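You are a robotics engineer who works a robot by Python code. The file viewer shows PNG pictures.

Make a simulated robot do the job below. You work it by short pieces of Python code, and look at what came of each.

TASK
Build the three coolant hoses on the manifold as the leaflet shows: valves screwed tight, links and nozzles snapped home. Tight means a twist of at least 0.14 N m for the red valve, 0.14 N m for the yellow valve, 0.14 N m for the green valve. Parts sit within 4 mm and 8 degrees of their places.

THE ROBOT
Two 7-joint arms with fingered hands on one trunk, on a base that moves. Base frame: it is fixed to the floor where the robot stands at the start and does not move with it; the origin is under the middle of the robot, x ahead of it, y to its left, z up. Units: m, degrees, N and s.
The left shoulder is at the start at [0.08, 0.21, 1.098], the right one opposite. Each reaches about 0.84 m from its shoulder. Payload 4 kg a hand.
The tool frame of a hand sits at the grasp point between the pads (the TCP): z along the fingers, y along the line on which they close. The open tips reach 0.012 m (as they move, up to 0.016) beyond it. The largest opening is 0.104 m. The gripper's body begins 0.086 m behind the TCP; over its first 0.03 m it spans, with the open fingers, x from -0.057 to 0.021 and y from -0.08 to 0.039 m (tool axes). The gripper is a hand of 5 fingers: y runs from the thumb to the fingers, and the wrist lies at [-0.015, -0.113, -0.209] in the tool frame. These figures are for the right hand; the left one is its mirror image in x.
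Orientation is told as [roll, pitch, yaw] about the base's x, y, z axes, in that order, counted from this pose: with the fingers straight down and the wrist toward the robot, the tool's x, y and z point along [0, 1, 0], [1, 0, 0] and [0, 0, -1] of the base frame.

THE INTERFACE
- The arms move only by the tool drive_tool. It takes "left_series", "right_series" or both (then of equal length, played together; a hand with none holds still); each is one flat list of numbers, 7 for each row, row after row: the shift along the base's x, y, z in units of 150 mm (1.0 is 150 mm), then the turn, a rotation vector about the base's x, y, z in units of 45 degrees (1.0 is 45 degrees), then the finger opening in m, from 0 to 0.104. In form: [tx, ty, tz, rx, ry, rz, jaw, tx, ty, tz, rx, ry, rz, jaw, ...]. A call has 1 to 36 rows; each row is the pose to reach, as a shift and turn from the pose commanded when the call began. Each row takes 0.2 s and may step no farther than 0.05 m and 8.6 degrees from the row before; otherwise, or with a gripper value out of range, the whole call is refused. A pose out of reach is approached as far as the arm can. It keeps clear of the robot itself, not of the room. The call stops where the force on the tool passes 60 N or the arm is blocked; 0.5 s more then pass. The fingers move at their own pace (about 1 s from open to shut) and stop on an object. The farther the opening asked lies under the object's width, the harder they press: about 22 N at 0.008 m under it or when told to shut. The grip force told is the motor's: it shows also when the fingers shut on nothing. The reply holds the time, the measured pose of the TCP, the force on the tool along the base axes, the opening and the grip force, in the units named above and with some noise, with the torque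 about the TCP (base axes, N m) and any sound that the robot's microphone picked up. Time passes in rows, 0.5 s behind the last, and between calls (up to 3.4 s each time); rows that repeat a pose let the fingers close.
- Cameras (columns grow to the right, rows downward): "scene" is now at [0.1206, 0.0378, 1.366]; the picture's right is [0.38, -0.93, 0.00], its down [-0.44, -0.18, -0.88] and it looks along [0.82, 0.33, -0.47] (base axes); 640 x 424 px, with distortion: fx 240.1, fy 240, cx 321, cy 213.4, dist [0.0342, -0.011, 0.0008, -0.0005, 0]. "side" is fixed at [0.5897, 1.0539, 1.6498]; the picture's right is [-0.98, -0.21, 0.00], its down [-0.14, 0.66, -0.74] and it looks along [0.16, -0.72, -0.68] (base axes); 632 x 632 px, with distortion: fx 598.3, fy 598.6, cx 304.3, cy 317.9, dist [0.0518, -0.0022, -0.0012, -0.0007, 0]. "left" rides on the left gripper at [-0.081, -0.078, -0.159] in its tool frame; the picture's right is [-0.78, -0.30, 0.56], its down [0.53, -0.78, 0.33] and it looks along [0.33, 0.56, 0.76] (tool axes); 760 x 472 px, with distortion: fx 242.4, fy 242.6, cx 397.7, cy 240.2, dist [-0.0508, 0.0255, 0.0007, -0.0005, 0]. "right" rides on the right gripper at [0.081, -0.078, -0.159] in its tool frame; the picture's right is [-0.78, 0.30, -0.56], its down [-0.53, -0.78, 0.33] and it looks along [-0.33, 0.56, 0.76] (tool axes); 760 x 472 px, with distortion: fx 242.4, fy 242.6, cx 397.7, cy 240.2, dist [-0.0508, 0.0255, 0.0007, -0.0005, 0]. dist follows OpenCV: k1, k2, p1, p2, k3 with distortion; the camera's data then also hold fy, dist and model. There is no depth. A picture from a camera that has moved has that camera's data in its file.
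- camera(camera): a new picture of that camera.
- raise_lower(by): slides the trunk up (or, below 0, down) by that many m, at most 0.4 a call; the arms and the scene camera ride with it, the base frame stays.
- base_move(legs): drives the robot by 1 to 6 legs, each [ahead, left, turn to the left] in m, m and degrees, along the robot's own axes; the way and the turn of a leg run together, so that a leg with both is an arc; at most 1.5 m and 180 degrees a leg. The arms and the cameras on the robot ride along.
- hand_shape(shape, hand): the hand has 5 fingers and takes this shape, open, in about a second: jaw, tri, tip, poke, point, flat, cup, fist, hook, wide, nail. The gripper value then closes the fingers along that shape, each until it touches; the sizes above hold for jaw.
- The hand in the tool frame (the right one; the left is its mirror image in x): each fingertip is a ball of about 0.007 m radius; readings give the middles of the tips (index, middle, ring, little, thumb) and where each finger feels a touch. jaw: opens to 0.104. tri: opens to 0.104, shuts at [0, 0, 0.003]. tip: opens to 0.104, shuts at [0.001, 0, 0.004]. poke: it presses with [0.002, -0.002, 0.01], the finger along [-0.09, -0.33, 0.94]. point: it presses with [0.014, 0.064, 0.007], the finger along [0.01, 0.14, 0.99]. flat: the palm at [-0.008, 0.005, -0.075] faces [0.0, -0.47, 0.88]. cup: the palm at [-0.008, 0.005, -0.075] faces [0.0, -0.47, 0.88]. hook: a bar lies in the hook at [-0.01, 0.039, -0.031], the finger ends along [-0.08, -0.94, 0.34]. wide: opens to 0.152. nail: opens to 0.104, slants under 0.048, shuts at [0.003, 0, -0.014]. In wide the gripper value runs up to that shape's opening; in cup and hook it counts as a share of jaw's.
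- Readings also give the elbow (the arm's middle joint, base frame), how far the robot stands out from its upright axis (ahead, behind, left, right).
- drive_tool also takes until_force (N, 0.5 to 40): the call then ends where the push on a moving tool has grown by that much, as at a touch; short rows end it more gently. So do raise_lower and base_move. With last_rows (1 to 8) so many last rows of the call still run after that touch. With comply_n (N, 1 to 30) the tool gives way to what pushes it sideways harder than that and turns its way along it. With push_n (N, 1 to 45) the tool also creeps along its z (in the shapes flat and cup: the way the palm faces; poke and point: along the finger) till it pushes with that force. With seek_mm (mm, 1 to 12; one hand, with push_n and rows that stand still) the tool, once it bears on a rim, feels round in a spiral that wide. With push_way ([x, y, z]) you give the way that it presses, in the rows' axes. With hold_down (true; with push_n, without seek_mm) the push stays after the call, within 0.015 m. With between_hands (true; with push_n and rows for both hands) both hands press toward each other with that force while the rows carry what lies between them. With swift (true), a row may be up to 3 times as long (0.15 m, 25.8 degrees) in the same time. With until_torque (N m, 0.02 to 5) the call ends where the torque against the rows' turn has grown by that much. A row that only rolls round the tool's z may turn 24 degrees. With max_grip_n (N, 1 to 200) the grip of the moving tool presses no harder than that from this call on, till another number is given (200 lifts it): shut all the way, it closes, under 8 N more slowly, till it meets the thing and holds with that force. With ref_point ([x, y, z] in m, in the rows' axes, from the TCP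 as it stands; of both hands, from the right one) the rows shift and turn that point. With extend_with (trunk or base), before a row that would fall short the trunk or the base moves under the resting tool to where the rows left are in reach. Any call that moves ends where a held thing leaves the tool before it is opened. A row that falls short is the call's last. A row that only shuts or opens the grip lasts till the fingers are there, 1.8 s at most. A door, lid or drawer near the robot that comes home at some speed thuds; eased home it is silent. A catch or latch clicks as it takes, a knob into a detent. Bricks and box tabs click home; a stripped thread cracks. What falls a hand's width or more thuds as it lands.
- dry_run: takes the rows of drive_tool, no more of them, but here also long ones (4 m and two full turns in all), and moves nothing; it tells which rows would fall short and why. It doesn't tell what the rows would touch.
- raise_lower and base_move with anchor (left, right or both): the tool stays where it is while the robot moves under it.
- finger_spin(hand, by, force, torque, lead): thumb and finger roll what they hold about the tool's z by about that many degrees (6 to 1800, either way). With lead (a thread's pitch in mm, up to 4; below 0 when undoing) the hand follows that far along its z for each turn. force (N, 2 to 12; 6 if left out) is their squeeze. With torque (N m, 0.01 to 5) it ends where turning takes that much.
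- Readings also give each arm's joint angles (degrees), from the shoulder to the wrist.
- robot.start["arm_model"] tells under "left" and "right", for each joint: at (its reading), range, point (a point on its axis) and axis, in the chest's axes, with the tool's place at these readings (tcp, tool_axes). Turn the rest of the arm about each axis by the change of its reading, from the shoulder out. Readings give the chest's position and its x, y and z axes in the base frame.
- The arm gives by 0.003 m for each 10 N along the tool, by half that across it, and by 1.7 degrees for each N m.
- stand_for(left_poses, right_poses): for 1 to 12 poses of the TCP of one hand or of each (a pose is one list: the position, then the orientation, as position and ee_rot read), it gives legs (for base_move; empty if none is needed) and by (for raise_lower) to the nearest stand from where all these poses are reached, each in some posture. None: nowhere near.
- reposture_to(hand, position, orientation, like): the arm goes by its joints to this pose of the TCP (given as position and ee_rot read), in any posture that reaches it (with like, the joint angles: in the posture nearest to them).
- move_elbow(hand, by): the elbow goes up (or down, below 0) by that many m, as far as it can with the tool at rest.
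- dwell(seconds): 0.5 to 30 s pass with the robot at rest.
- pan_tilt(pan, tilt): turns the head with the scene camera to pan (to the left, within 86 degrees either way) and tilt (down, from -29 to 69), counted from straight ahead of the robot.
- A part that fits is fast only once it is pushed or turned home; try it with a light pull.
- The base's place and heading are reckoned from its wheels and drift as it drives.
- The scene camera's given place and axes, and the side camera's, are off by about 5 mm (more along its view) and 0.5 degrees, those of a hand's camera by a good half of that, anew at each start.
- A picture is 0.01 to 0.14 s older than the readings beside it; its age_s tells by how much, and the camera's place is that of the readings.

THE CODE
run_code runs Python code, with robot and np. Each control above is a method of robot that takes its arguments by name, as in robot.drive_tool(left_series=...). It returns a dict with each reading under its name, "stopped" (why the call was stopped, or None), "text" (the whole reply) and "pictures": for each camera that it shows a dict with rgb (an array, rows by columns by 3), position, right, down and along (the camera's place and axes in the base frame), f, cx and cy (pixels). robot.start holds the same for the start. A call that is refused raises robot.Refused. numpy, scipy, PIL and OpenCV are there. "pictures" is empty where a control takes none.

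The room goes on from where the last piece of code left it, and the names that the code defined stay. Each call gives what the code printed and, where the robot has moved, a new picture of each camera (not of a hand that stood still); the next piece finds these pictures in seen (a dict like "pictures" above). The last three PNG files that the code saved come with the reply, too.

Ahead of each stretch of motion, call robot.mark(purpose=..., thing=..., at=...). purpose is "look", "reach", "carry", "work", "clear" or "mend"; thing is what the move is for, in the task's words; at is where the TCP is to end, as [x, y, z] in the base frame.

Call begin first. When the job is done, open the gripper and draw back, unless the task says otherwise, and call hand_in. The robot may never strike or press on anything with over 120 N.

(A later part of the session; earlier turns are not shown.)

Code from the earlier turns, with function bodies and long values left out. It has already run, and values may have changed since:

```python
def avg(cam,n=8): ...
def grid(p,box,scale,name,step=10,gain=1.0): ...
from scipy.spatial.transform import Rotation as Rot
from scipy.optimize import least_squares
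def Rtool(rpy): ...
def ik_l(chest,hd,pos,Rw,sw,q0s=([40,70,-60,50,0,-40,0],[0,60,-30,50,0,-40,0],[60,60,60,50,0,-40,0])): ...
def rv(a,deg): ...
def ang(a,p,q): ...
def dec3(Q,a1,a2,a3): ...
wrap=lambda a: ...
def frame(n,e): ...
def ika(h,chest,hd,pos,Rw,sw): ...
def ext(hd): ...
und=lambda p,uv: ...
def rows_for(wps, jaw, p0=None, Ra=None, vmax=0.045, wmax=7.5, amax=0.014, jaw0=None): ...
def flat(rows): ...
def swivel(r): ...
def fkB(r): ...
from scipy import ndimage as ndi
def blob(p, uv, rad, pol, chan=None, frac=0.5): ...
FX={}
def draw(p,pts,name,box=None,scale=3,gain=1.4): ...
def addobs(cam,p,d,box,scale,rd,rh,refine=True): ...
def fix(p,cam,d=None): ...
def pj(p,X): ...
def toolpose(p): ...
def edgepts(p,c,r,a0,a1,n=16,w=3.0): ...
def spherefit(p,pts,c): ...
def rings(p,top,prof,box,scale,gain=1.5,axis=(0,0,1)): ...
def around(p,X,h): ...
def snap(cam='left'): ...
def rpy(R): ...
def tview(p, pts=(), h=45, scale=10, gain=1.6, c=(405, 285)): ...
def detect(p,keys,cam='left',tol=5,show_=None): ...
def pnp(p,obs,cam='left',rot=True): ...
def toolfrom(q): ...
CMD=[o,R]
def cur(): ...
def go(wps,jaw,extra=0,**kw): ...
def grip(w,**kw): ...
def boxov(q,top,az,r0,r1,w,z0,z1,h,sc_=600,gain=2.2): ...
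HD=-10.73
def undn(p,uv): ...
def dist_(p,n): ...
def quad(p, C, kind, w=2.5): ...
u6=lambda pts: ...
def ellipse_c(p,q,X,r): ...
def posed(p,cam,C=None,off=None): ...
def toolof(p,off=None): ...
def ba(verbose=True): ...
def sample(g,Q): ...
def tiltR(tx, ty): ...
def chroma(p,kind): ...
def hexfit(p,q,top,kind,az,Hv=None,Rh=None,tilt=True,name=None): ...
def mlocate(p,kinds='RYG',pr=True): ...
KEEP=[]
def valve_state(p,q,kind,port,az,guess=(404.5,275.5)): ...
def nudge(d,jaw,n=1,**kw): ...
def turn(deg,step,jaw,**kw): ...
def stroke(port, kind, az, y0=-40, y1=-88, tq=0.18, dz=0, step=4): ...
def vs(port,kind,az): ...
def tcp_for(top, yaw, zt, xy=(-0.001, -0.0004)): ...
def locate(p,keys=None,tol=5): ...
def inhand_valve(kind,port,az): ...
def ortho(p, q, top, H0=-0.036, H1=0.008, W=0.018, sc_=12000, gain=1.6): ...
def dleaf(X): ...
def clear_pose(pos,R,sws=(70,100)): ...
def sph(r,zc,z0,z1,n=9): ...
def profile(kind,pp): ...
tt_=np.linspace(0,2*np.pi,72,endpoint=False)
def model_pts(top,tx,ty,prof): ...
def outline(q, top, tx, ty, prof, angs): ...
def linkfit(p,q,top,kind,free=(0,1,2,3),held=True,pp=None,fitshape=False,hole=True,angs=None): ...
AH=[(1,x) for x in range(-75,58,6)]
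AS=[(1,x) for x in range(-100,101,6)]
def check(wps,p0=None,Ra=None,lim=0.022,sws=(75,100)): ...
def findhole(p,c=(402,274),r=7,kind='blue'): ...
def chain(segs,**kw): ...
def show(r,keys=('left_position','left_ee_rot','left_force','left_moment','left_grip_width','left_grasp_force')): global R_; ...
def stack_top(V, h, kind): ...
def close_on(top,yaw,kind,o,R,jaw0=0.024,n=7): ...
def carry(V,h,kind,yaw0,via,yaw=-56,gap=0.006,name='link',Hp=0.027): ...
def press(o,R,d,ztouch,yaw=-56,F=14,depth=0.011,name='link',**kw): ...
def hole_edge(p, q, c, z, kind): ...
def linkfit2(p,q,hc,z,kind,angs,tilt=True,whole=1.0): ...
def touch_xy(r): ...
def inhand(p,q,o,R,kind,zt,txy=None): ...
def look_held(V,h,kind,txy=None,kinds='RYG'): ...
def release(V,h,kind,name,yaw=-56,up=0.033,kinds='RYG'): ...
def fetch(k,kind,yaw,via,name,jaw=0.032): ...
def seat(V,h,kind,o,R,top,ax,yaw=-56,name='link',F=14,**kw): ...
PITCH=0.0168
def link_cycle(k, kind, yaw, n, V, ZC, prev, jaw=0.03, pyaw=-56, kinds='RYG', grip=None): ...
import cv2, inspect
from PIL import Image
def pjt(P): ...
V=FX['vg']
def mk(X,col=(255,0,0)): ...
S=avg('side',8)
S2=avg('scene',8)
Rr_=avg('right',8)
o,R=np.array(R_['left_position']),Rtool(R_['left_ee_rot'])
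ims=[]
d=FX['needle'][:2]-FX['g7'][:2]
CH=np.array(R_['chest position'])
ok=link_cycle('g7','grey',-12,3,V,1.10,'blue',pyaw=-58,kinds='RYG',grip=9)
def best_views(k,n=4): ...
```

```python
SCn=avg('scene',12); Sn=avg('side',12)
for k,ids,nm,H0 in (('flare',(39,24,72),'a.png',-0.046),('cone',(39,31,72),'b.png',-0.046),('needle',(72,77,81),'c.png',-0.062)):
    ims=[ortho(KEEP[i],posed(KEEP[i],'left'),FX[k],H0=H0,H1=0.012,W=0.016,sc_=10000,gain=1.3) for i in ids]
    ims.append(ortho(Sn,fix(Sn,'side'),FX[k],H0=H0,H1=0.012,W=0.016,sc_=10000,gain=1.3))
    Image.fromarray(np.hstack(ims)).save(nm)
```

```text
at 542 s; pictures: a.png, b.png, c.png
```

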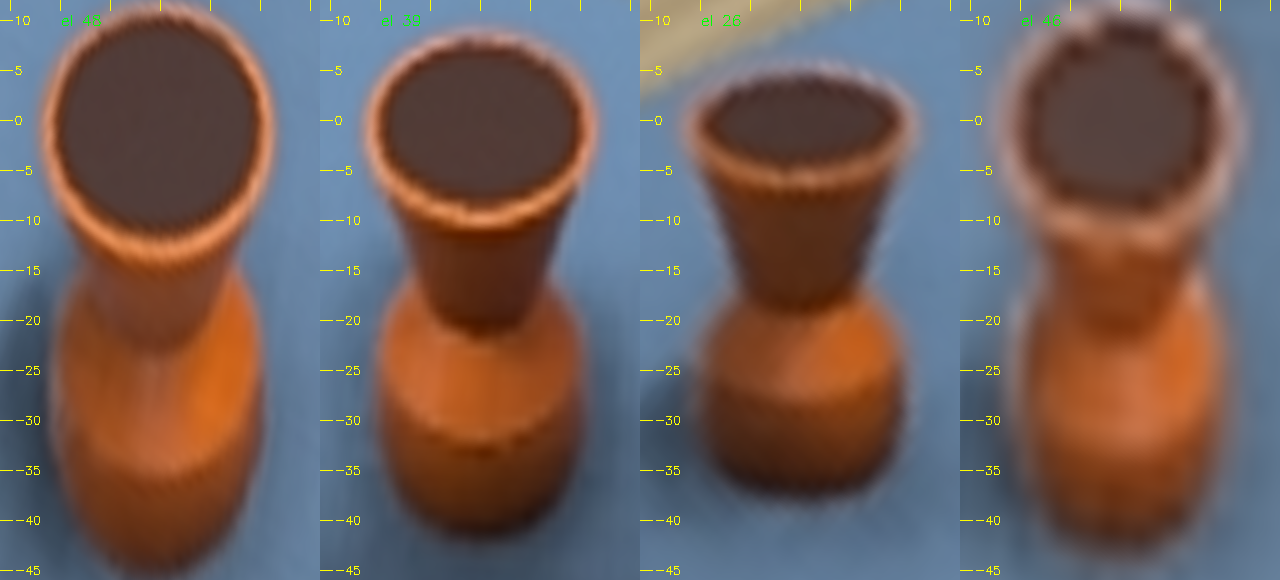

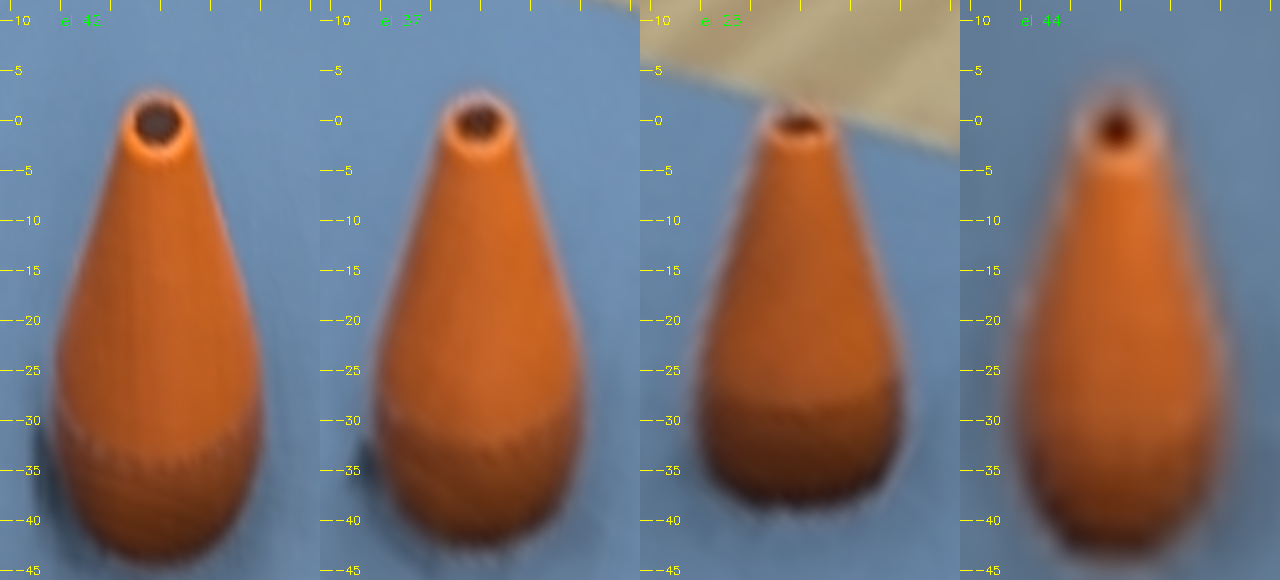

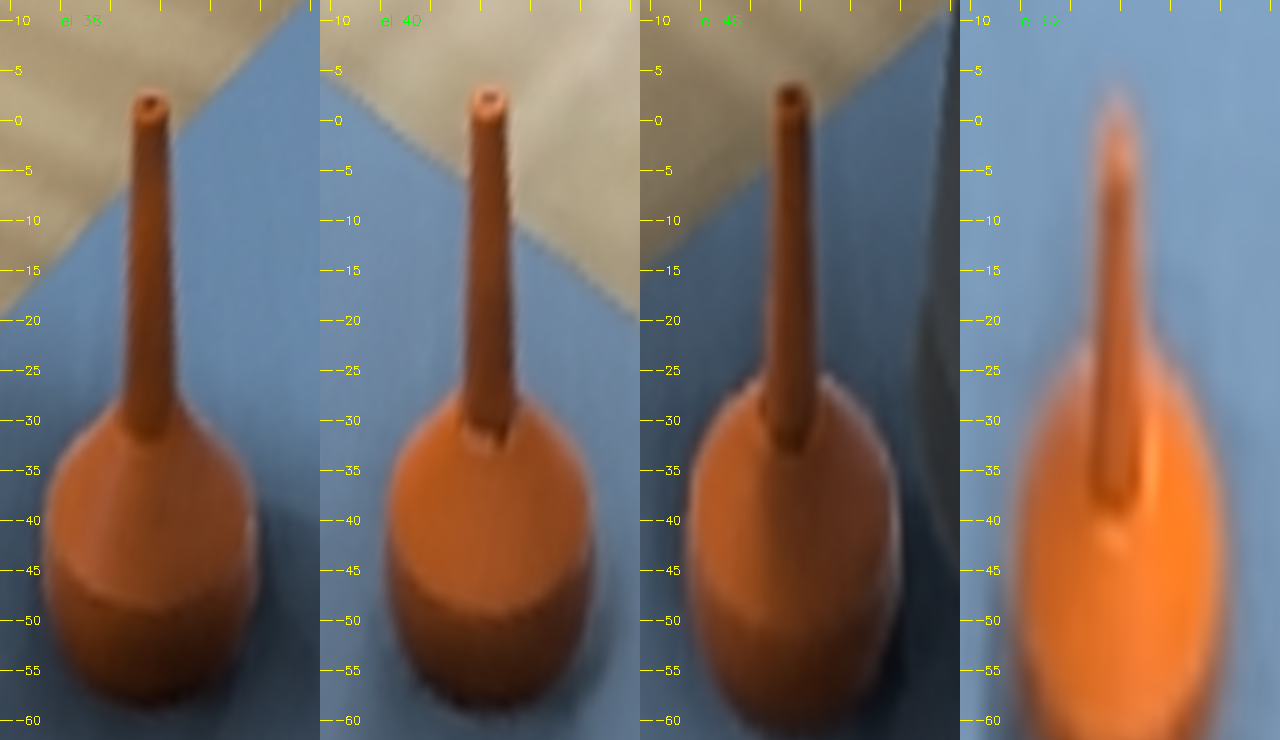

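```python
print(AS,AH)
def nprof(kind,H,ze,rs,r0):
    # (z below top, r): first the upper part, then the socket
    if kind=='flare': up=[(0,0.0112),(-0.0005,0.0112),(-0.016,0.0055)]
    if kind=='cone': up=[(0,0.0035),(-0.001,0.0038),(-0.002,0.0041)]
    if kind=='needle': up=[(0,0.0016),(-0.001,0.0016),(-0.002,0.0017)]
    return np.array(up*3+[(-H+ze,rs),(-H+ze*.55,rs),(-H+ze*.25,rs*.7+r0*.3),(-H,r0)])
def orange(p):
    a=p['f32'].astype('f4'); return ((a[...,0]-a[...,2])/(a[...,0]+a[...,2]+30)).astype('f4')
def sup(q,top,tx,ty,prof,angs): return outline(q,top,tx,ty,prof,angs)
def edges(p,ol,w):
    a=p['f32'].astype('f4'); E=[]
    for u,n in ol:
        Q=u+n*np.linspace(-w,w,41)[:,None]; v=sample(a,Q[None])[0]; s=v[:,0]-v[:,2]; y=np.log(v.mean(1)+20)
        g=-np.gradient(ndi.gaussian_filter1d(s/(v[:,0]+v[:,2]+30),8/w,mode='nearest'))
        E.append(Q[g.argmax()])
    return np.array(E)
def dirs(q,top):
    d=pj(q,top-[0,0,0.03])[0]-pj(q,top)[0]; a0=np.degrees(np.arctan2(d[1],d[0])); return a0
NZ={}
for k,ids,H in (('flare',(36,39,24,30,52,47,72),0.0335),('cone',(39,25,44,31,51,47,72),0.0345),('needle',(72,77,81,75,8),0.051)):
    x=np.r_[FX[k],H,0.0102,0.0093]; qs=[posed(KEEP[i],'left') for i in ids]; A=[]
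    for q in qs:
        a0=dirs(q,FX[k]); A.append([(1,a0+d) for d in range(-90,91,10)]+[(0,a0+180+d) for d in range(-80,81,20)])
    for w in (2.5,1.6,1.2):
        Es=[edges(KEEP[i],sup(q,x[:3],0,0,nprof(k,x[3],0.011,x[4],x[5]),a),w) for i,q,a in zip(ids,qs,A)]
        def res(y):
            out=[]
            for q,a,E in zip(qs,A,Es):
                ol=sup(q,y[:3],0,0,nprof(k,y[3],0.011,y[4],y[5]),a); out+=[(u-e)@n for (u,n),e in zip(ol,E)]
            return np.array(out)
        s=least_squares(res,x,x_scale=.001,loss='soft_l1',f_scale=.3); x=s.x
    print(k,'top',x[:3].round(4),'H %.4f bottom %.4f rs %.4f r0 %.4f'%(x[3],x[2]-x[3],x[4],x[5]),'med res %.2f'%np.median(np.abs(s.fun)),'was',FX[k]); NZ[k]=x
    ims=[]
    for i,q,a,E in list(zip(ids,qs,A,Es))[:4]:
        box=around(q,x[:3]-[0,0,x[3]/2],35); pr=[(0,nprof(k,x[3],0.011,x[4],x[5])[0,1]),(-x[3]+0.011,x[4]),(-x[3],x[5])]
        im=rings(q,x[:3],pr,box,5,1.3)
        for e in E: cv2.circle(im,tuple(int(v) for v in (e-box[:2]+.5)*5),1,(255,0,0),-1)
        ims.append(im)
    Image.fromarray(np.hstack(ims)).save({'flare':'a','cone':'b','needle':'c'}[k]+'.png')
```

```text
[(1, -100), (1, -94), (1, -88), (1, -82), (1, -76), (1, -70), (1, -64), (1, -58), (1, -52), (1, -46), (1, -40), (1, -34), (1, -28), (1, -22), (1, -16), (1, -10), (1, -4), (1, 2), (1, 8), (1, 14), (1, 20), (1, 26), (1, 32), (1, 38), (1, 44), (1, 50), (1, 56), (1, 62), (1, 68), (1, 74), (1, 80), (1, 86), (1, 92), (1, 98)] [(1, -75), (1, -69), (1, -63), (1, -57), (1, -51), (1, -45), (1, -39), (1, -33), (1, -27), (1, -21), (1, -15), (1, -9), (1, -3), (1, 3), (1, 9), (1, 15), (1, 21), (1, 27), (1, 33), (1, 39), (1, 45), (1, 51), (1, 57)]
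flare top [0.8385 0.3831 0.9029] H 0.0320 bottom 0.8709 rs 0.0095 r0 0.0095 med res 0.16 was [0.8383 0.3831 0.9021]
cone top [0.8056 0.3261 0.9019] H 0.0313 bottom 0.8707 rs 0.0098 r0 0.0093 med res 0.18 was [0.8057 0.3257 0.9033]
needle top [0.7282 0.6988 0.9195] H 0.0489 bottom 0.8706 rs 0.0099 r0 0.0095 med res 0.20 was [0.7285 0.6974 0.919 ]
at 542 s; pictures: a.png, b.png, c.png
```

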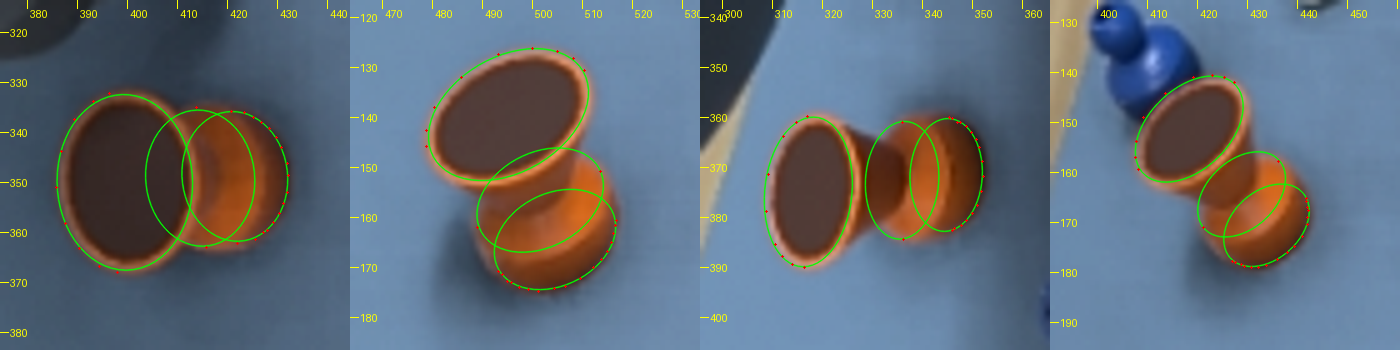

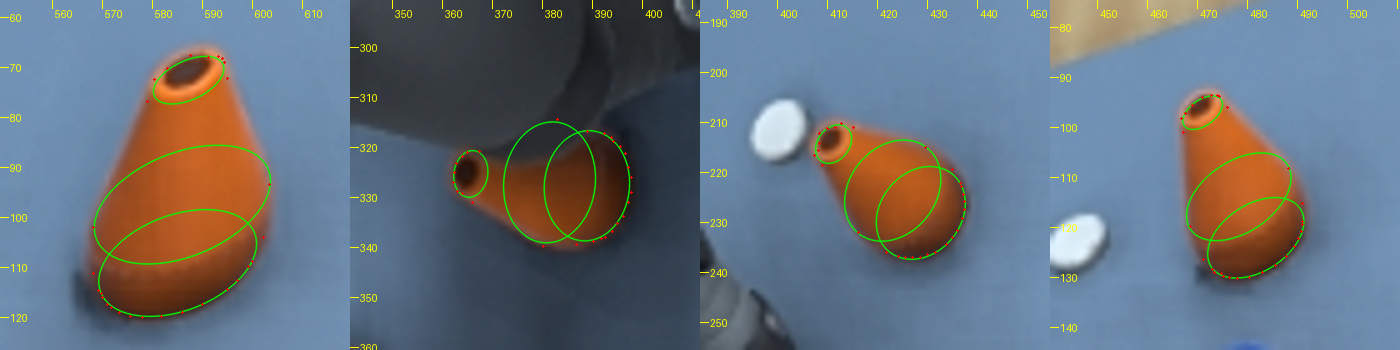

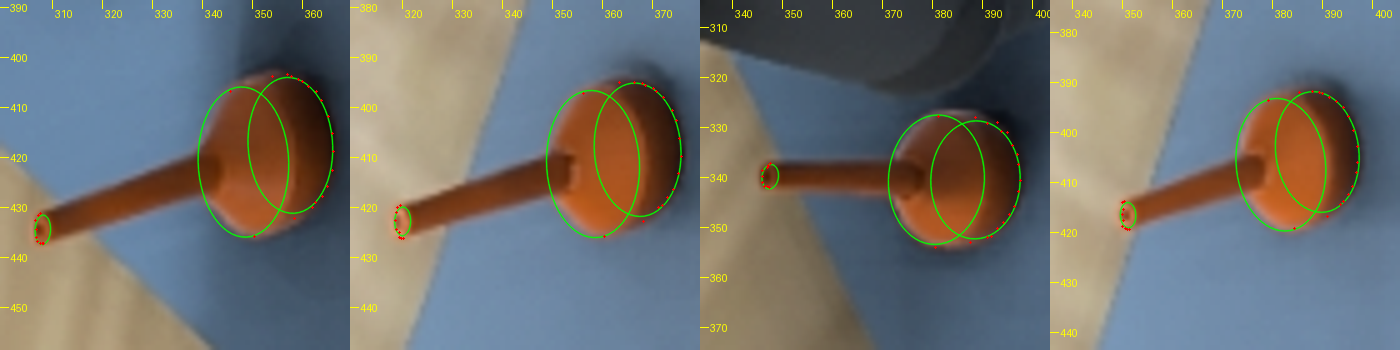

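```python
FX['flare']=np.array([0.8384,0.3831,0.9025]); FX['cone']=np.array([0.8056,0.3260,0.9030]); FX['needle']=np.array([0.7283,0.6985,0.9198])
ZB=0.869; HN={k:FX[k][2]-ZB for k in ('flare','cone','needle')}
def nprof2(k):
    H=HN[k]; up=nprof(k,H,.011,.01,.01)[:9]
    return np.vstack([up,[(-H+0.010,0.0097),(-H+0.0075,0.010),(-H+0.005,0.0099),(-H+0.0025,0.0095),(-H+0.001,0.009)]])
def nfit(p,q,k,top0,tilt=True,sock=50,upw=80,tl0=(0,0)):
    a0=dirs(q,top0); A=[(1,a0+d) for d in np.arange(-sock,sock+1,5)]+[(0,a0+180+d) for d in np.arange(-upw,upw+1,10)]
    prof=nprof2(k); x=np.r_[0,0,tl0].astype(float); fr=[0,1,2,3] if tilt else [0,1]; T_=lambda x:top0+[x[0],x[1],0]
    for w in (3.5,2.5,1.6,1.2):
        E=edges(p,outline(q,T_(x),x[2],x[3],prof,A),w)
        def res(y):
            z_=x.copy(); z_[fr]=y; r_=np.array([(u-e)@n for (u,n),e in zip(outline(q,T_(z_),z_[2],z_[3],prof,A),E)])
            return np.r_[np.sign(r_)*.4*np.sqrt(np.log1p((r_/.4)**2)),(z_[2:]-tl0)/0.2*.3]
        s=least_squares(res,x[fr],x_scale=np.array([.001,.001,.03,.03])[fr]); x[fr]=s.x
    ax=tiltR(x[2],x[3])[:,2]; box=around(q,T_(x)-ax*HN[k]/2,35); sc=9
    im=rings(q,T_(x),[(0,prof[0,1]),(-HN[k]+0.0075,0.010)],box,sc,1.5,ax)
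    for e in E: cv2.circle(im,tuple(int(v) for v in (e-box[:2]+.5)*sc),2,(255,0,0),-1)
    return T_(x),ax,float(np.median(np.abs(s.fun[:len(A)]))),im
ZG=0.8815
top=release(V,4*PITCH,'grey','grey link',-58,0.039)
k='flare'; yaw=-45; name='flare nozzle'; pyaw=-58
T=tcp_for(FX[k],yaw,ZG-FX[k][2],(-0.0003,-0.0004)); c=CMD[0].copy(); E=np.array([0.955,0.17]); M=E+(T[:2]-E)*0.75+[0.008,0]
wp=[((c[0],c[1],1.072),(0,0,pyaw)),((c[0]-0.012,c[1]+0.042,1.085),(0,0,pyaw)),((E[0],E[1],1.07),(0,0,pyaw+2)),((M[0],M[1],0.985),(0,0,yaw-2)),((T[0],T[1],T[2]+0.05),(0,0,yaw)),(T+[0,0,0.003],(0,0,yaw))]
CH=np.array(R_['chest position']); check(wp)
robot.mark(purpose='reach',thing=name,at=list(T)); r=chain([(wp,0.038,dict(amax=0.012))]); assert not r['stopped']
p=avg('left',5); o,R,q,ob=locate(p); top,ax,e,im=nfit(p,q,k,FX[k],tilt=False,sock=70)
print('standing minus map',((top-FX[k])*1000).round(1),'in tool',(R.T@(top-o)*1000).round(1),'fit %.2f'%e); Image.fromarray(im).save('b.png')
```

```text
5 rows t 543.8 stopped: None | position=[1.0146, -0.0446, 1.0416] ee_rot=[-0.1, 0.2, -57.8] force=[0.3, 0.2, 0.0] grip_width=0.0351 grasp_force=0.0 joint angles=[19.4, 90.8, -96.9, 42.3, 113.7, -52.9, -31.1]
    swivel 81 d 0.548 forearm-leaflet 0.147 chest z 1.2689 [-0.0003, 0.0232, 0.0034] [-0.0003, -0.023, 0.0029]
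manifold fix by 12 tool [ 1.0153 -0.0466  1.0451] [ -0.06   0.24 -57.77] minus CMD mm [-0.8  0.1  0.9] rms 1.05
bore meets the axis 69.4 mm over the valve top (expected 67.2), off by mm [-0.1 -0.2]
rows 17 least clearance (0.078, 'elb100') at row 0, least joint margin 18
17 rows t 547.7 stopped: None | position=[0.8383, 0.3851, 0.8826] ee_rot=[-0.2, -0.4, -45.2] force=[-0.1, 0.6, 1.3] grip_width=0.0399 grasp_force=0.0 joint angles=[87.0, 71.7, -101.7, 65.0, 114.6, -53.6, -70.2]
    ['left_touch: [-, -, -, -, [-0.0037, -0.0302, 0.0125]]']
    swivel 91 d 0.487 forearm-leaflet 0.296 chest z 1.2702 [0.0001, 0.0263, 0.0039] [0.0005, -0.0274, 0.0019]
tray fix by 5 bad {} tool [0.839 0.384 0.882] [ -0.26  -0.24 -45.33] minus CMD mm [ 0.1  1.  -2.5] rms 0.38
standing minus map [ 0.  -0.3  0. ] in tool [ -1.4   0.6 -20.5] fit 0.18
at 548 s; pictures: scene, left, side, c.png, b.png
```

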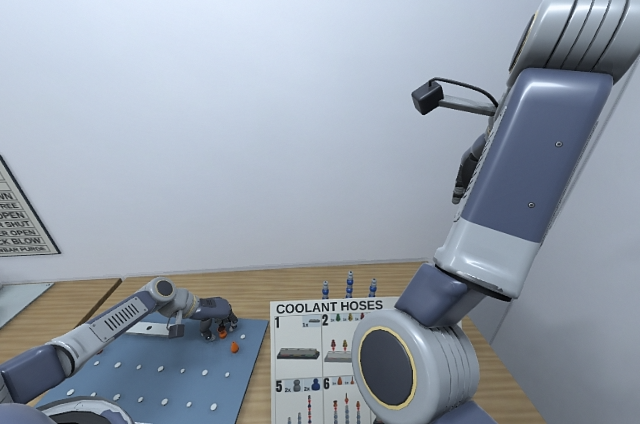

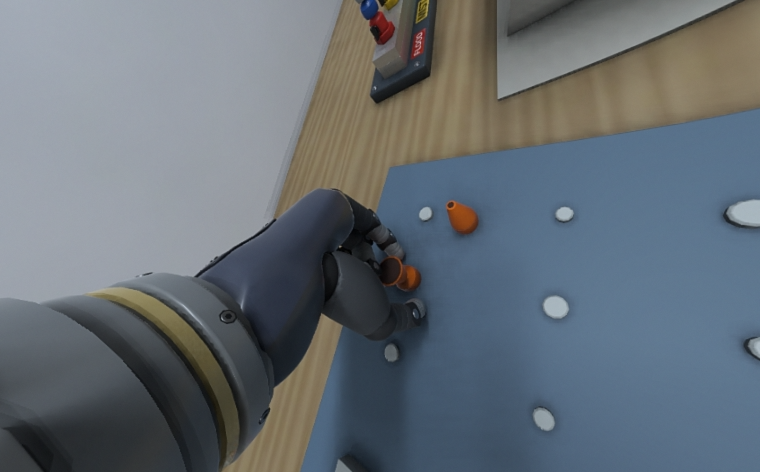

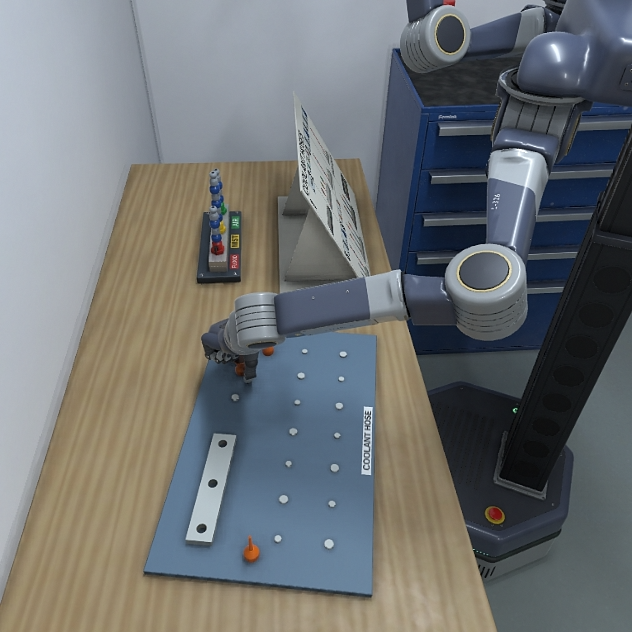

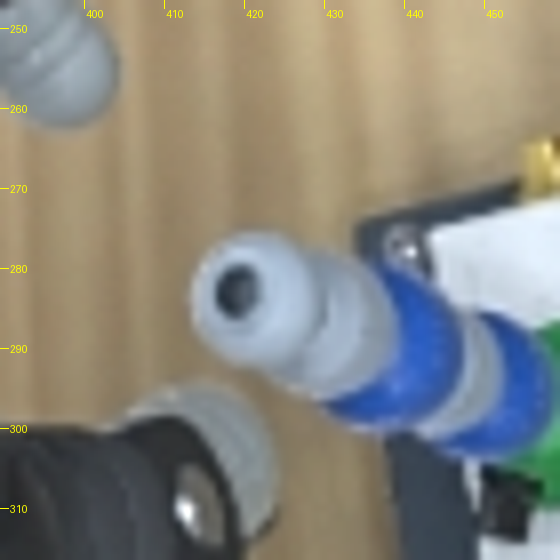

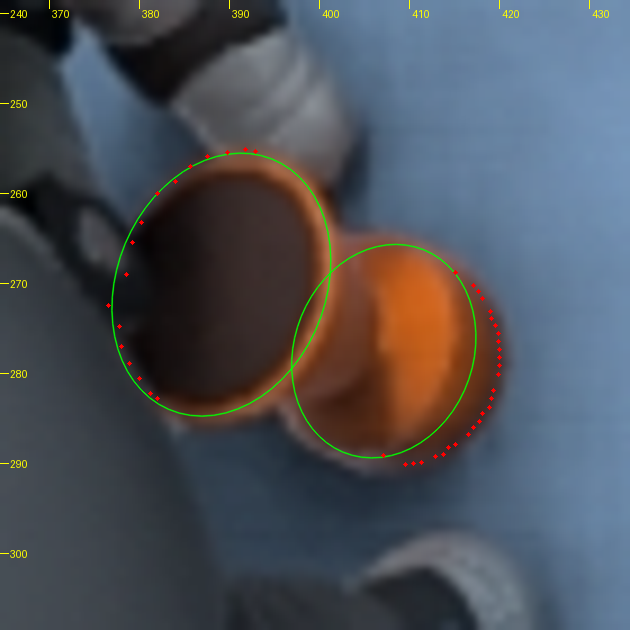

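```python
ZG=0.8826
CMD[0]=o.copy(); CMD[1]=R.copy(); top_st=top.copy(); T=tcp_for(top,yaw,ZG-top[2],(-0.0003,-0.0004))
r=chain([([(T,(0,0,yaw))],0.032,{}),(None,0.0,{})],max_grip_n=7); txy=touch_xy(r)
p=avg('left',5); o,R,q,ob=locate(p); top,ax,e,im2=nfit(p,q,k,top_st,tilt=True,sock=45)
sock=top-ax*(HN[k]-0.0075)
print('top in tool',(R.T@(top-o)*1000).round(1),'socket in tool',(R.T@(sock-o)*1000).round(1),'ax',ax.round(3),'fit %.2f'%e,'touch',txy); Image.fromarray(np.hstack([im,im2])).save('b.png')
SC=avg('scene',10); qs=fix(SC,'scene'); im=np.array(grid(SC,(305,262,395,306),14,None,10,1.3))
for kk,n in (('vr',4),('vy',6),('vg',4)):
    uv=(pj(qs,FX[kk]+[0,0,n*PITCH])[0]-[305,262]+.5)*14; cv2.drawMarker(im,tuple(int(v) for v in uv),(0,255,0),cv2.MARKER_CROSS,12,1)
Image.fromarray(im).save('a.png')
```

```text
2 rows t 549.0 stopped: None | position=[0.8378, 0.3842, 0.8818] ee_rot=[0.2, -0.1, -44.9] force=[-1.1, -0.2, 0.5] grip_width=0.0228 grasp_force=7.1 joint angles=[87.5, 71.9, -102.2, 66.2, 113.7, -52.5, -69.0]
    ['left_touch: [[0.0008, 0.0112, 0.0016], -, -, -, [-0.0008, -0.0099, 0.0019]]']
    swivel 90 d 0.484 forearm-leaflet 0.293 chest z 1.2701 [-0.0008, 0.0158, 0.0028] [-0.0005, -0.0164, 0.002]
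tray fix by 5 bad {} tool [0.8385 0.3831 0.8819] [  0.32   0.06 -44.84] minus CMD mm [-0.5  0.3 -0.7] rms 0.36
top in tool [ -4.6   0.4 -20.6] socket in tool [-0.4  1.4  5. ] ax [-0.142 -0.093  0.985] fit 0.24 touch [0.     0.0006]
at 549 s; pictures: scene, left, side, b.png, a.png
```

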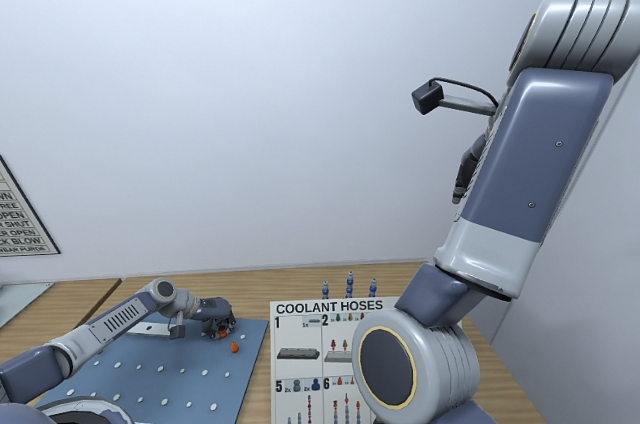

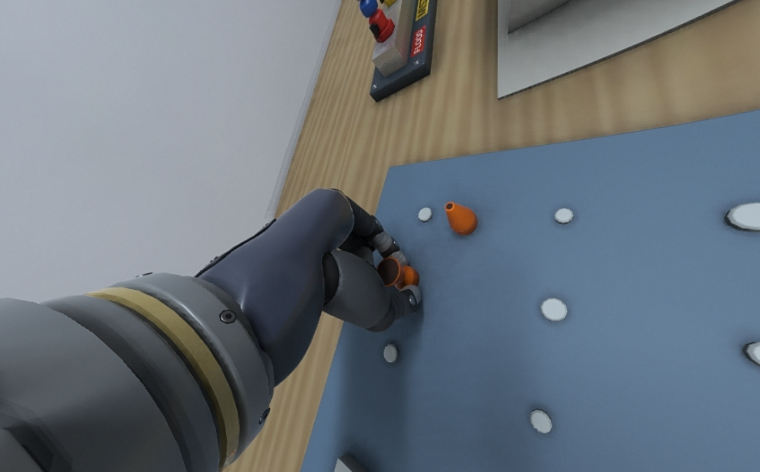

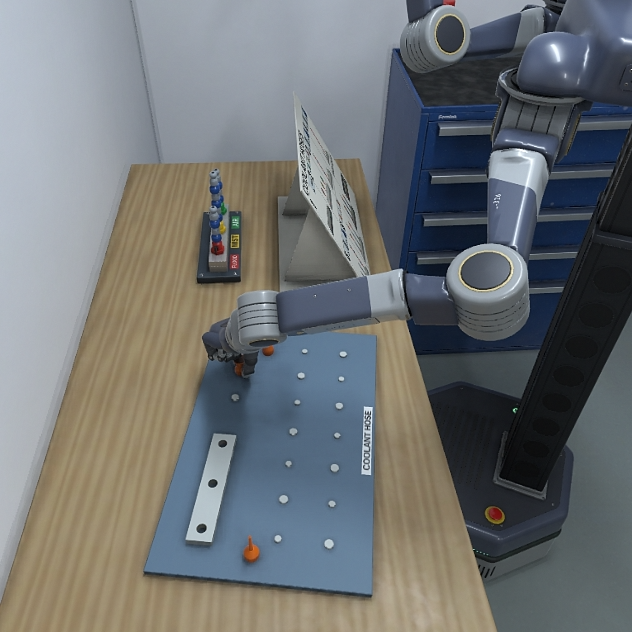

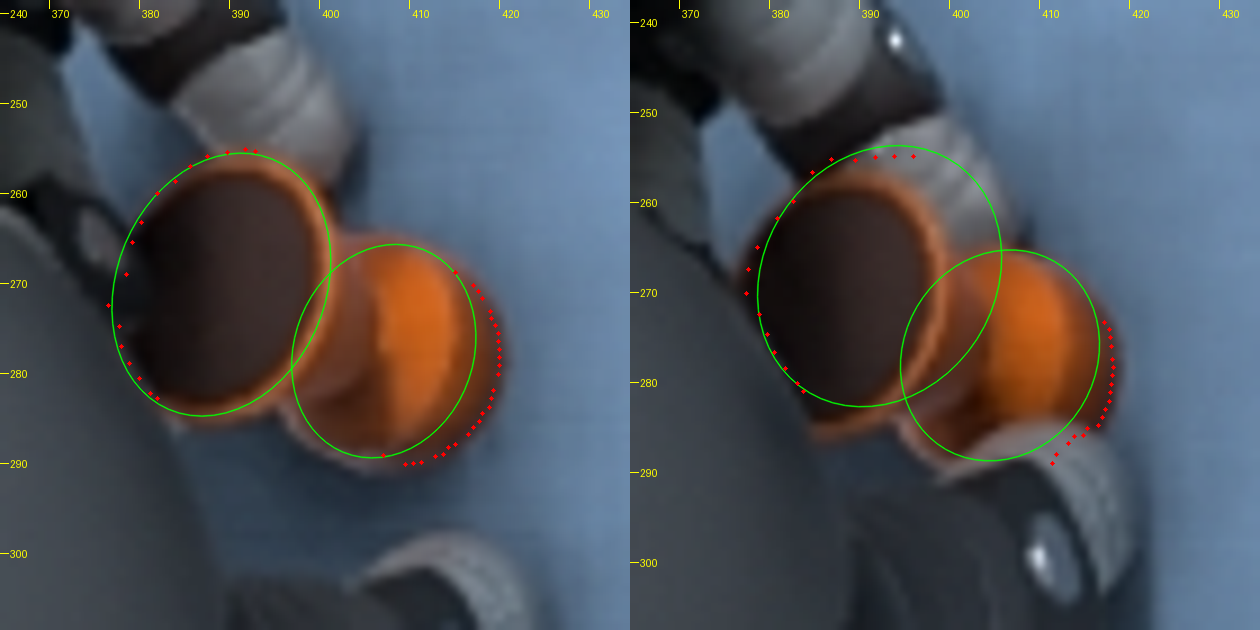

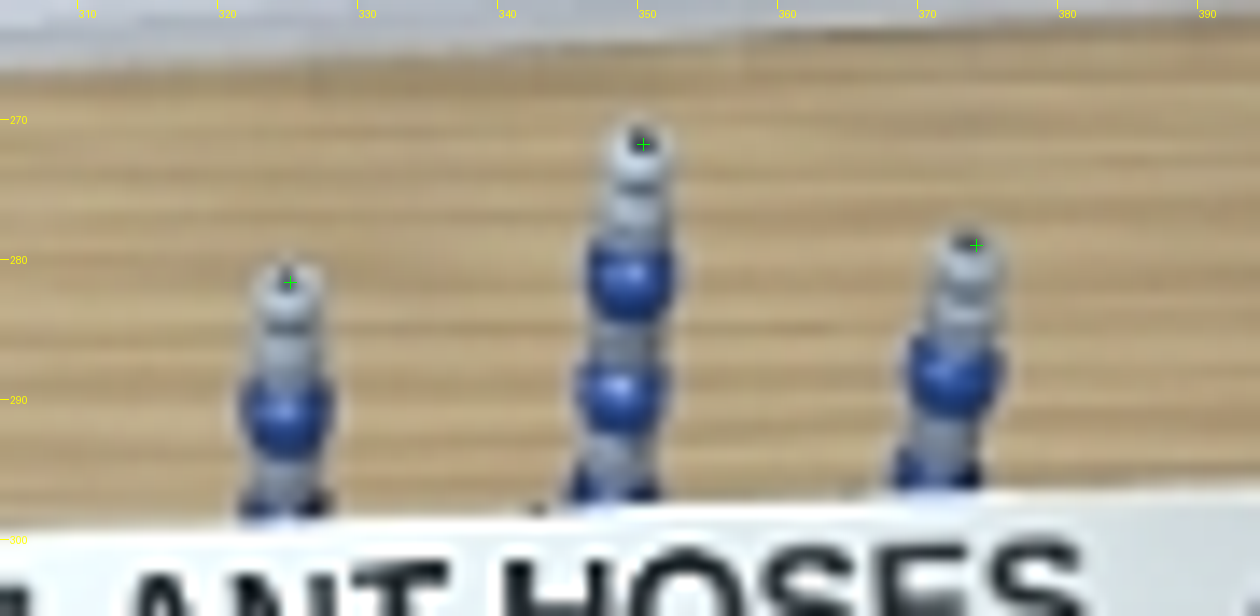

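```python
def ringfit(p,q,X0,r_on,r_in,span=0.003):
    a=p['f32'].astype('f4'); g=np.log(a[...,0]+15)+0.5*(a[...,0]-a[...,2])/(a[...,0]+a[...,2]+30); C=np.c_[np.cos(tt_[::2]),np.sin(tt_[::2]),0*tt_[::2]]; best=None
    for st,sp in ((0.0004,span),(0.0001,0.0005)):
        c0=X0 if best is None else best[1]
        for dx in np.arange(-sp,sp+1e-9,st):
            for dy in np.arange(-sp,sp+1e-9,st):
                X=c0+[dx,dy,0]; v=sample(g,np.stack([pj(q,X+C*r_on),pj(q,X+C*r_in)])); s=np.sqrt(np.maximum(v[0]-v[1],0)+.02).sum()
                if best is None or s>best[0]: best=(s,X)
    return best[1]
def noz_inhand(p,q,o,R,k,top_t,txy,sockw=30,Rrel=np.eye(3)):
    # top from the ring (or spike) at the known height in the hand, socket from the touches and its outline
    X0=o+R@top_t
    if k=='flare': top=ringfit(p,q,X0,0.0108,0.0092)
    elif k=='cone': top=ringfit(p,q,X0,0.003,0.0014)
    else: top=X0
    a0=dirs(q,top); A=[(1,a0+d) for d in np.arange(-sockw-25,sockw+1,5)]; prof=nprof2(k); L=HN[k]-0.0075; x=np.zeros(2)
    for w in (2.5,1.6,1.2):
        E=edges(p,outline(q,top,x[0],x[1],prof,A),w)
        def res(y):
            r_=np.array([(u-e)@n for (u,n),e in zip(outline(q,top,y[0],y[1],prof,A),E)]); pin=R.T@(top-tiltR(*y)[:,2]*(L-0.003)-o)
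            return np.r_[np.sign(r_)*.4*np.sqrt(np.log1p((r_/.4)**2)),(pin[:2]-txy)/0.0008*.6]
        s=least_squares(res,x,x_scale=.03); x=s.x
    ax=tiltR(*x)[:,2]; sock=top-ax*L; box=around(q,top-ax*HN[k]/2,35); im=rings(q,top,[(0,prof[0,1]),(-L,0.010)],box,9,1.5,ax)
    for e in E: cv2.circle(im,tuple(int(v) for v in (e-box[:2]+.5)*9),2,(255,0,0),-1)
    print('top in tool',(R.T@(top-o)*1000).round(1),'socket in tool',(R.T@(sock-o)*1000).round(1),'tilt',np.degrees(x).round(1),'touch',(txy*1000).round(1))
    return top,ax,sock,im
top,ax,sock,im2=noz_inhand(p,q,o,R,k,R.T@(top_st-o),txy); top_t=R.T@(top-o); sock_t=R.T@(sock-o)
Image.fromarray(im2).save('b.png'); assert ax[2]>np.cos(np.radians(5))
CMD[0]=o.copy(); CMD[1]=R.copy(); V=FX['vr']; h=4*PITCH; pyaw=-56
T2=V+[0,0,h+0.006+0.0075]-Rtool([0,0,pyaw])@sock_t; zc=T2[2]+0.03
wp=[(o+[0,0,0.035],(0,0,yaw)),((M[0],M[1],0.99),(0,0,yaw-2)),((V[0]-0.022,V[1]+0.07,zc),(0,0,pyaw+1)),((T2[0],T2[1],T2[2]+0.016),(0,0,pyaw)),(T2,(0,0,pyaw))]
check(wp); robot.mark(purpose='carry',thing=name,at=list(T2-[0,0,0.016])); r=chain([(wp,0.0,dict(amax=0.011))]); assert not r['stopped']
def noz_look(V,h,k,top_t,txy,kinds='RYG'):
    p=avg('left',5); o,R,q,ob=mlocate(p,kinds); top,ax,sock,im=noz_inhand(p,q,o,R,k,top_t,txy); Sh=avg('side',5)
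    print('socket minus hose top mm',((sock-V-[0,0,h])*1000).round(1),'top',((top-V-[0,0,h])*1000).round(1))
    qs=fix(Sh,'side'); box=around(qs,V+[0,0,h+0.008],21); im2=np.array(grid(Sh,box,15,None,10,1.3))
    uv=(pj(qs,np.array([V+[0,0,h-0.04],V+[0,0,h+0.05]]))-box[:2]+.5)*15; cv2.line(im2,tuple(uv[0].astype(int).tolist()),tuple(uv[1].astype(int).tolist()),(0,255,0),1)
    Image.fromarray(np.hstack([im,im2])).save('a.png'); return o,R,top,ax,sock
o,R,top,ax,sock=noz_look(V,h,k,top_t,(txy+touch_xy(r))/2)
```

```text
top in tool [  0.5   0.6 -20.6] socket in tool [0.4 1.1 5.4] tilt [-0.9  0.8] touch [0.  0.6]
rows 13 least clearance (0.061, 'cam') at row 12, least joint margin 18
14 rows t 552.3 stopped: None | position=[0.9735, 0.0985, 1.0309] ee_rot=[0.2, -0.1, -56.1] force=[0.2, 0.3, 0.0] grip_width=0.0187 grasp_force=7.7 joint angles=[45.3, 91.5, -97.8, 63.8, 115.3, -51.3, -35.4]
    ['left_touch: [[-0.0005, 0.0096, 0.0028], -, -, -, [-0.0016, -0.0101, 0.0041]]']
    swivel 81 d 0.492 forearm-leaflet 0.158 chest z 1.2665 [-0.0002, 0.0152, 0.0034] [-0.0002, -0.0154, 0.0028]
manifold fix by 8 tool [0.9733 0.0982 1.0319] [  0.08  -0.14 -55.96] minus CMD mm [ 0.2 -0.2  0.9] rms 0.17
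top in tool [ -0.   -2.3 -20.6] socket in tool [-0.   0.2  5.3] tilt [-3.2  4.7] touch [-0.5  0.2]
socket minus hose top mm [-0.6  0.4 14.5] top [-2.1  2.5 40.4]
at 552 s; pictures: scene, left, side, b.png, a.png
```

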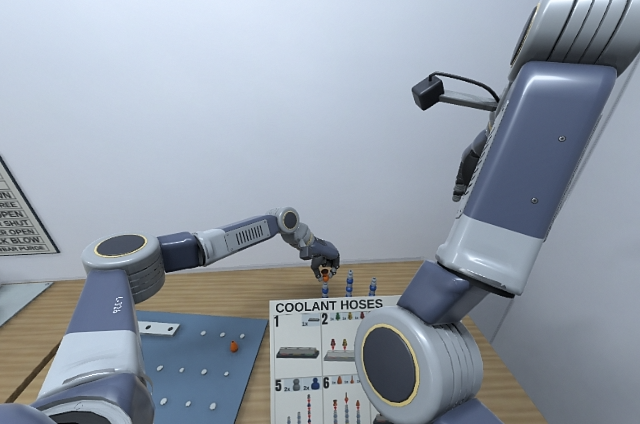

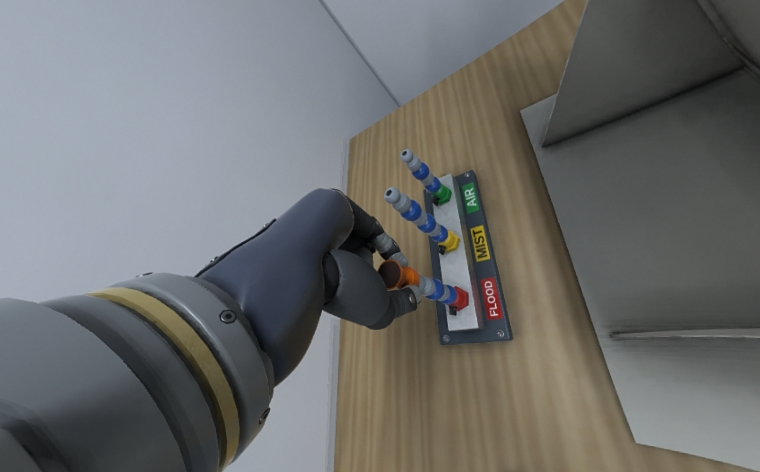

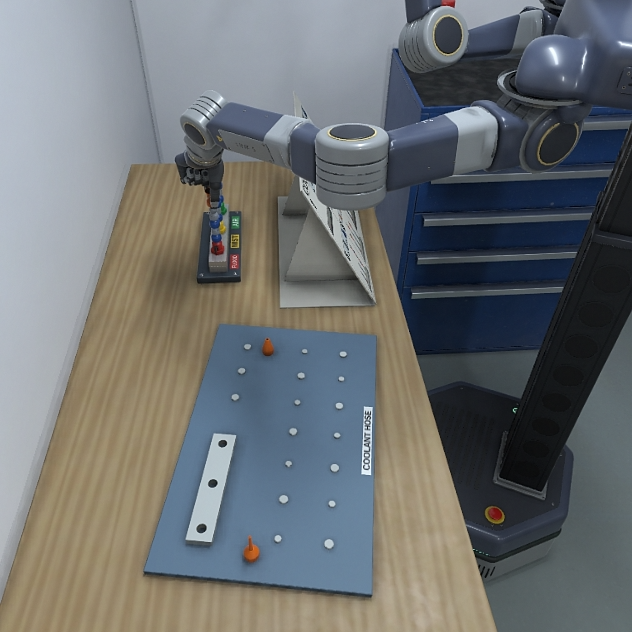

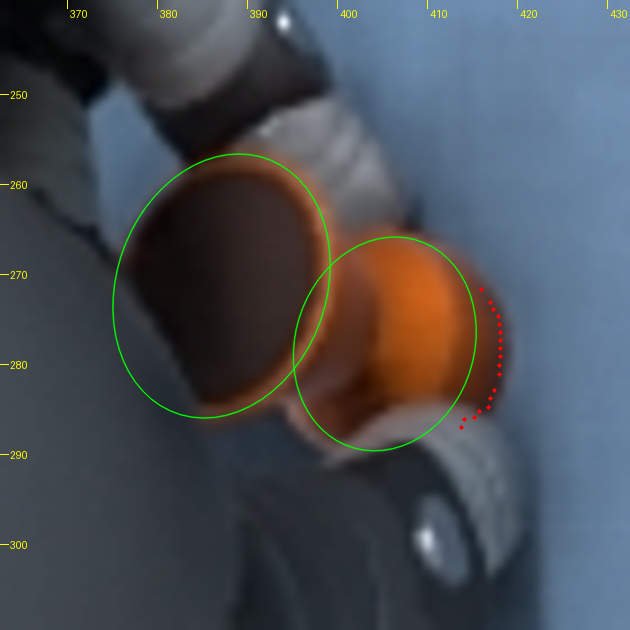

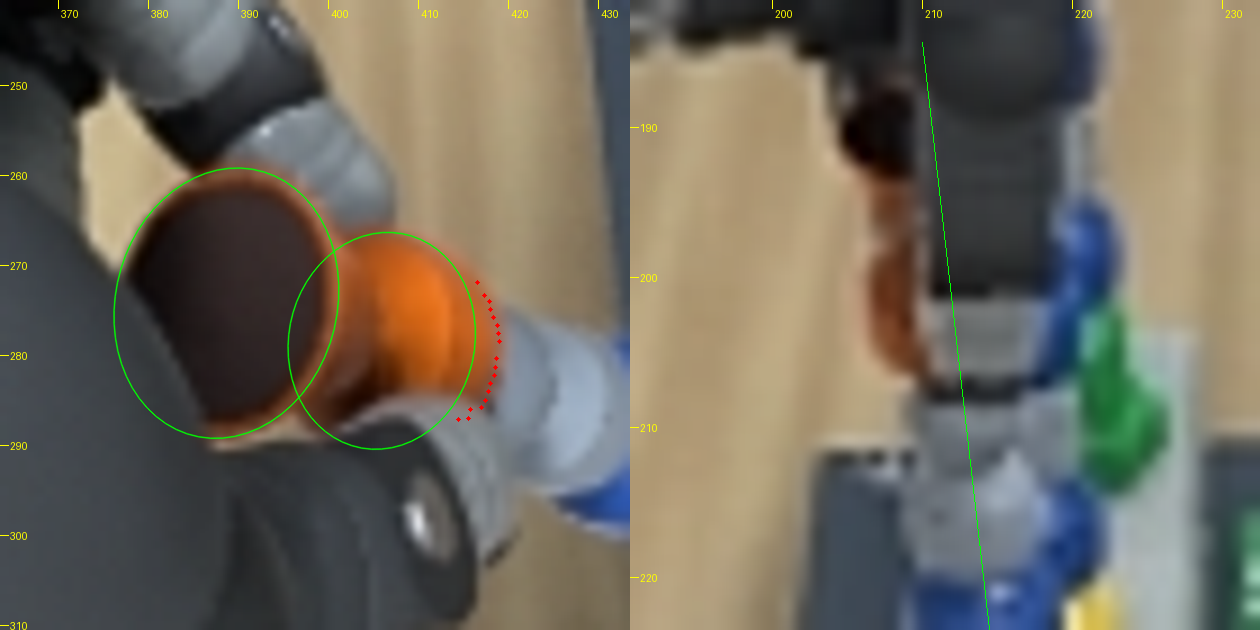

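```python
def noz_seat(V,h,o,R,ax,sock,name,F=12,grip=10,frac=0.9,depth=0.010):
    CMD[0]=o.copy(); CMD[1]=R.copy()
    w=np.cross(ax,[0,0,1.]); Rn=Rot.from_rotvec(w/max(np.linalg.norm(w),1e-9)*np.arcsin(np.linalg.norm(w))*frac).as_matrix()@R; e=tuple(rpy(Rn))
    assert np.abs(Rtool(e)-Rn).max()<1e-3
    st=R.T@(sock-o); P=V+[0,0,h-0.0025]-Rn@st; assert np.linalg.norm((P-o)[:2])<0.006
    robot.mark(purpose='work',thing=name,at=list(P))
    r=chain([([((P[0],P[1],o[2]-0.002),e)],0.0,dict(amax=0.012)),([((P[0],P[1],P[2]+0.003),e)],0.0,dict(vmax=0.004,amax=0.01)),([((P[0],P[1],P[2]-depth),e)],0.0,dict(vmax=0.002,amax=0.006))],until_force=F,max_grip_n=grip)
    if r['stopped']: CMD[0]=np.array([P[0],P[1],r['left_position'][2]]); CMD[1]=Rn.copy()
    ok='heard:' in r['text'] and 'snap' in r['text'].split('heard:')[-1]
    print('SNAP' if ok else 'NO SNAP','expected seat z %.4f'%P[2],'pose',np.round(e,1)); return ok,e
ok,e_=noz_seat(V,h,o,R,ax,sock,name)
o,R,top,ax,sock=noz_look(V,h,k,top_t,touch_xy(R_))
```

```text
14 rows t 555.2 stopped: stopped in row 12 (left hand): the force on the tool changed by as much as was asked; the commanded pose now lies on the row's line, as far along as the tool got | position=[0.9742, 0.098, 1.0169] ee_rot=[-0.2, 4.9, -56.0] force=[-1.0, 1.6, 3.7] grip_width=0.0172 grasp_force=10.1 joint angles=[41.2, 91.3, -99.1, 59.5, 113.3, -54.9, -33.9]
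    ['left_touch: [[-0.0013, 0.0099, 0.0031], -, -, -, [-0.0006, -0.0098, 0.0038]]']
    swivel 81 d 0.505 forearm-leaflet 0.151 chest z 1.2661 [-0.0007, 0.0135, 0.0027] [-0.0014, -0.0155, 0.0035]
    CMD reset to the reading
NO SNAP expected seat z 1.0149 pose [  0.1   5.  -56. ]
manifold fix by 8 tool [0.9751 0.097  1.0171] [ -0.19   4.91 -56.02] minus CMD mm [ 0.9 -0.4  0.2] rms 0.13
top in tool [ -0.5  -4.3 -20.2] socket in tool [-0.8 -0.4  5.5] tilt [-1.3  3.6] touch [-0.9  0.1]
socket minus hose top mm [-0.1 -0.3 -0.5] top [-0.7  1.3 25.4]
at 555 s; pictures: scene, left, side, a.png
```

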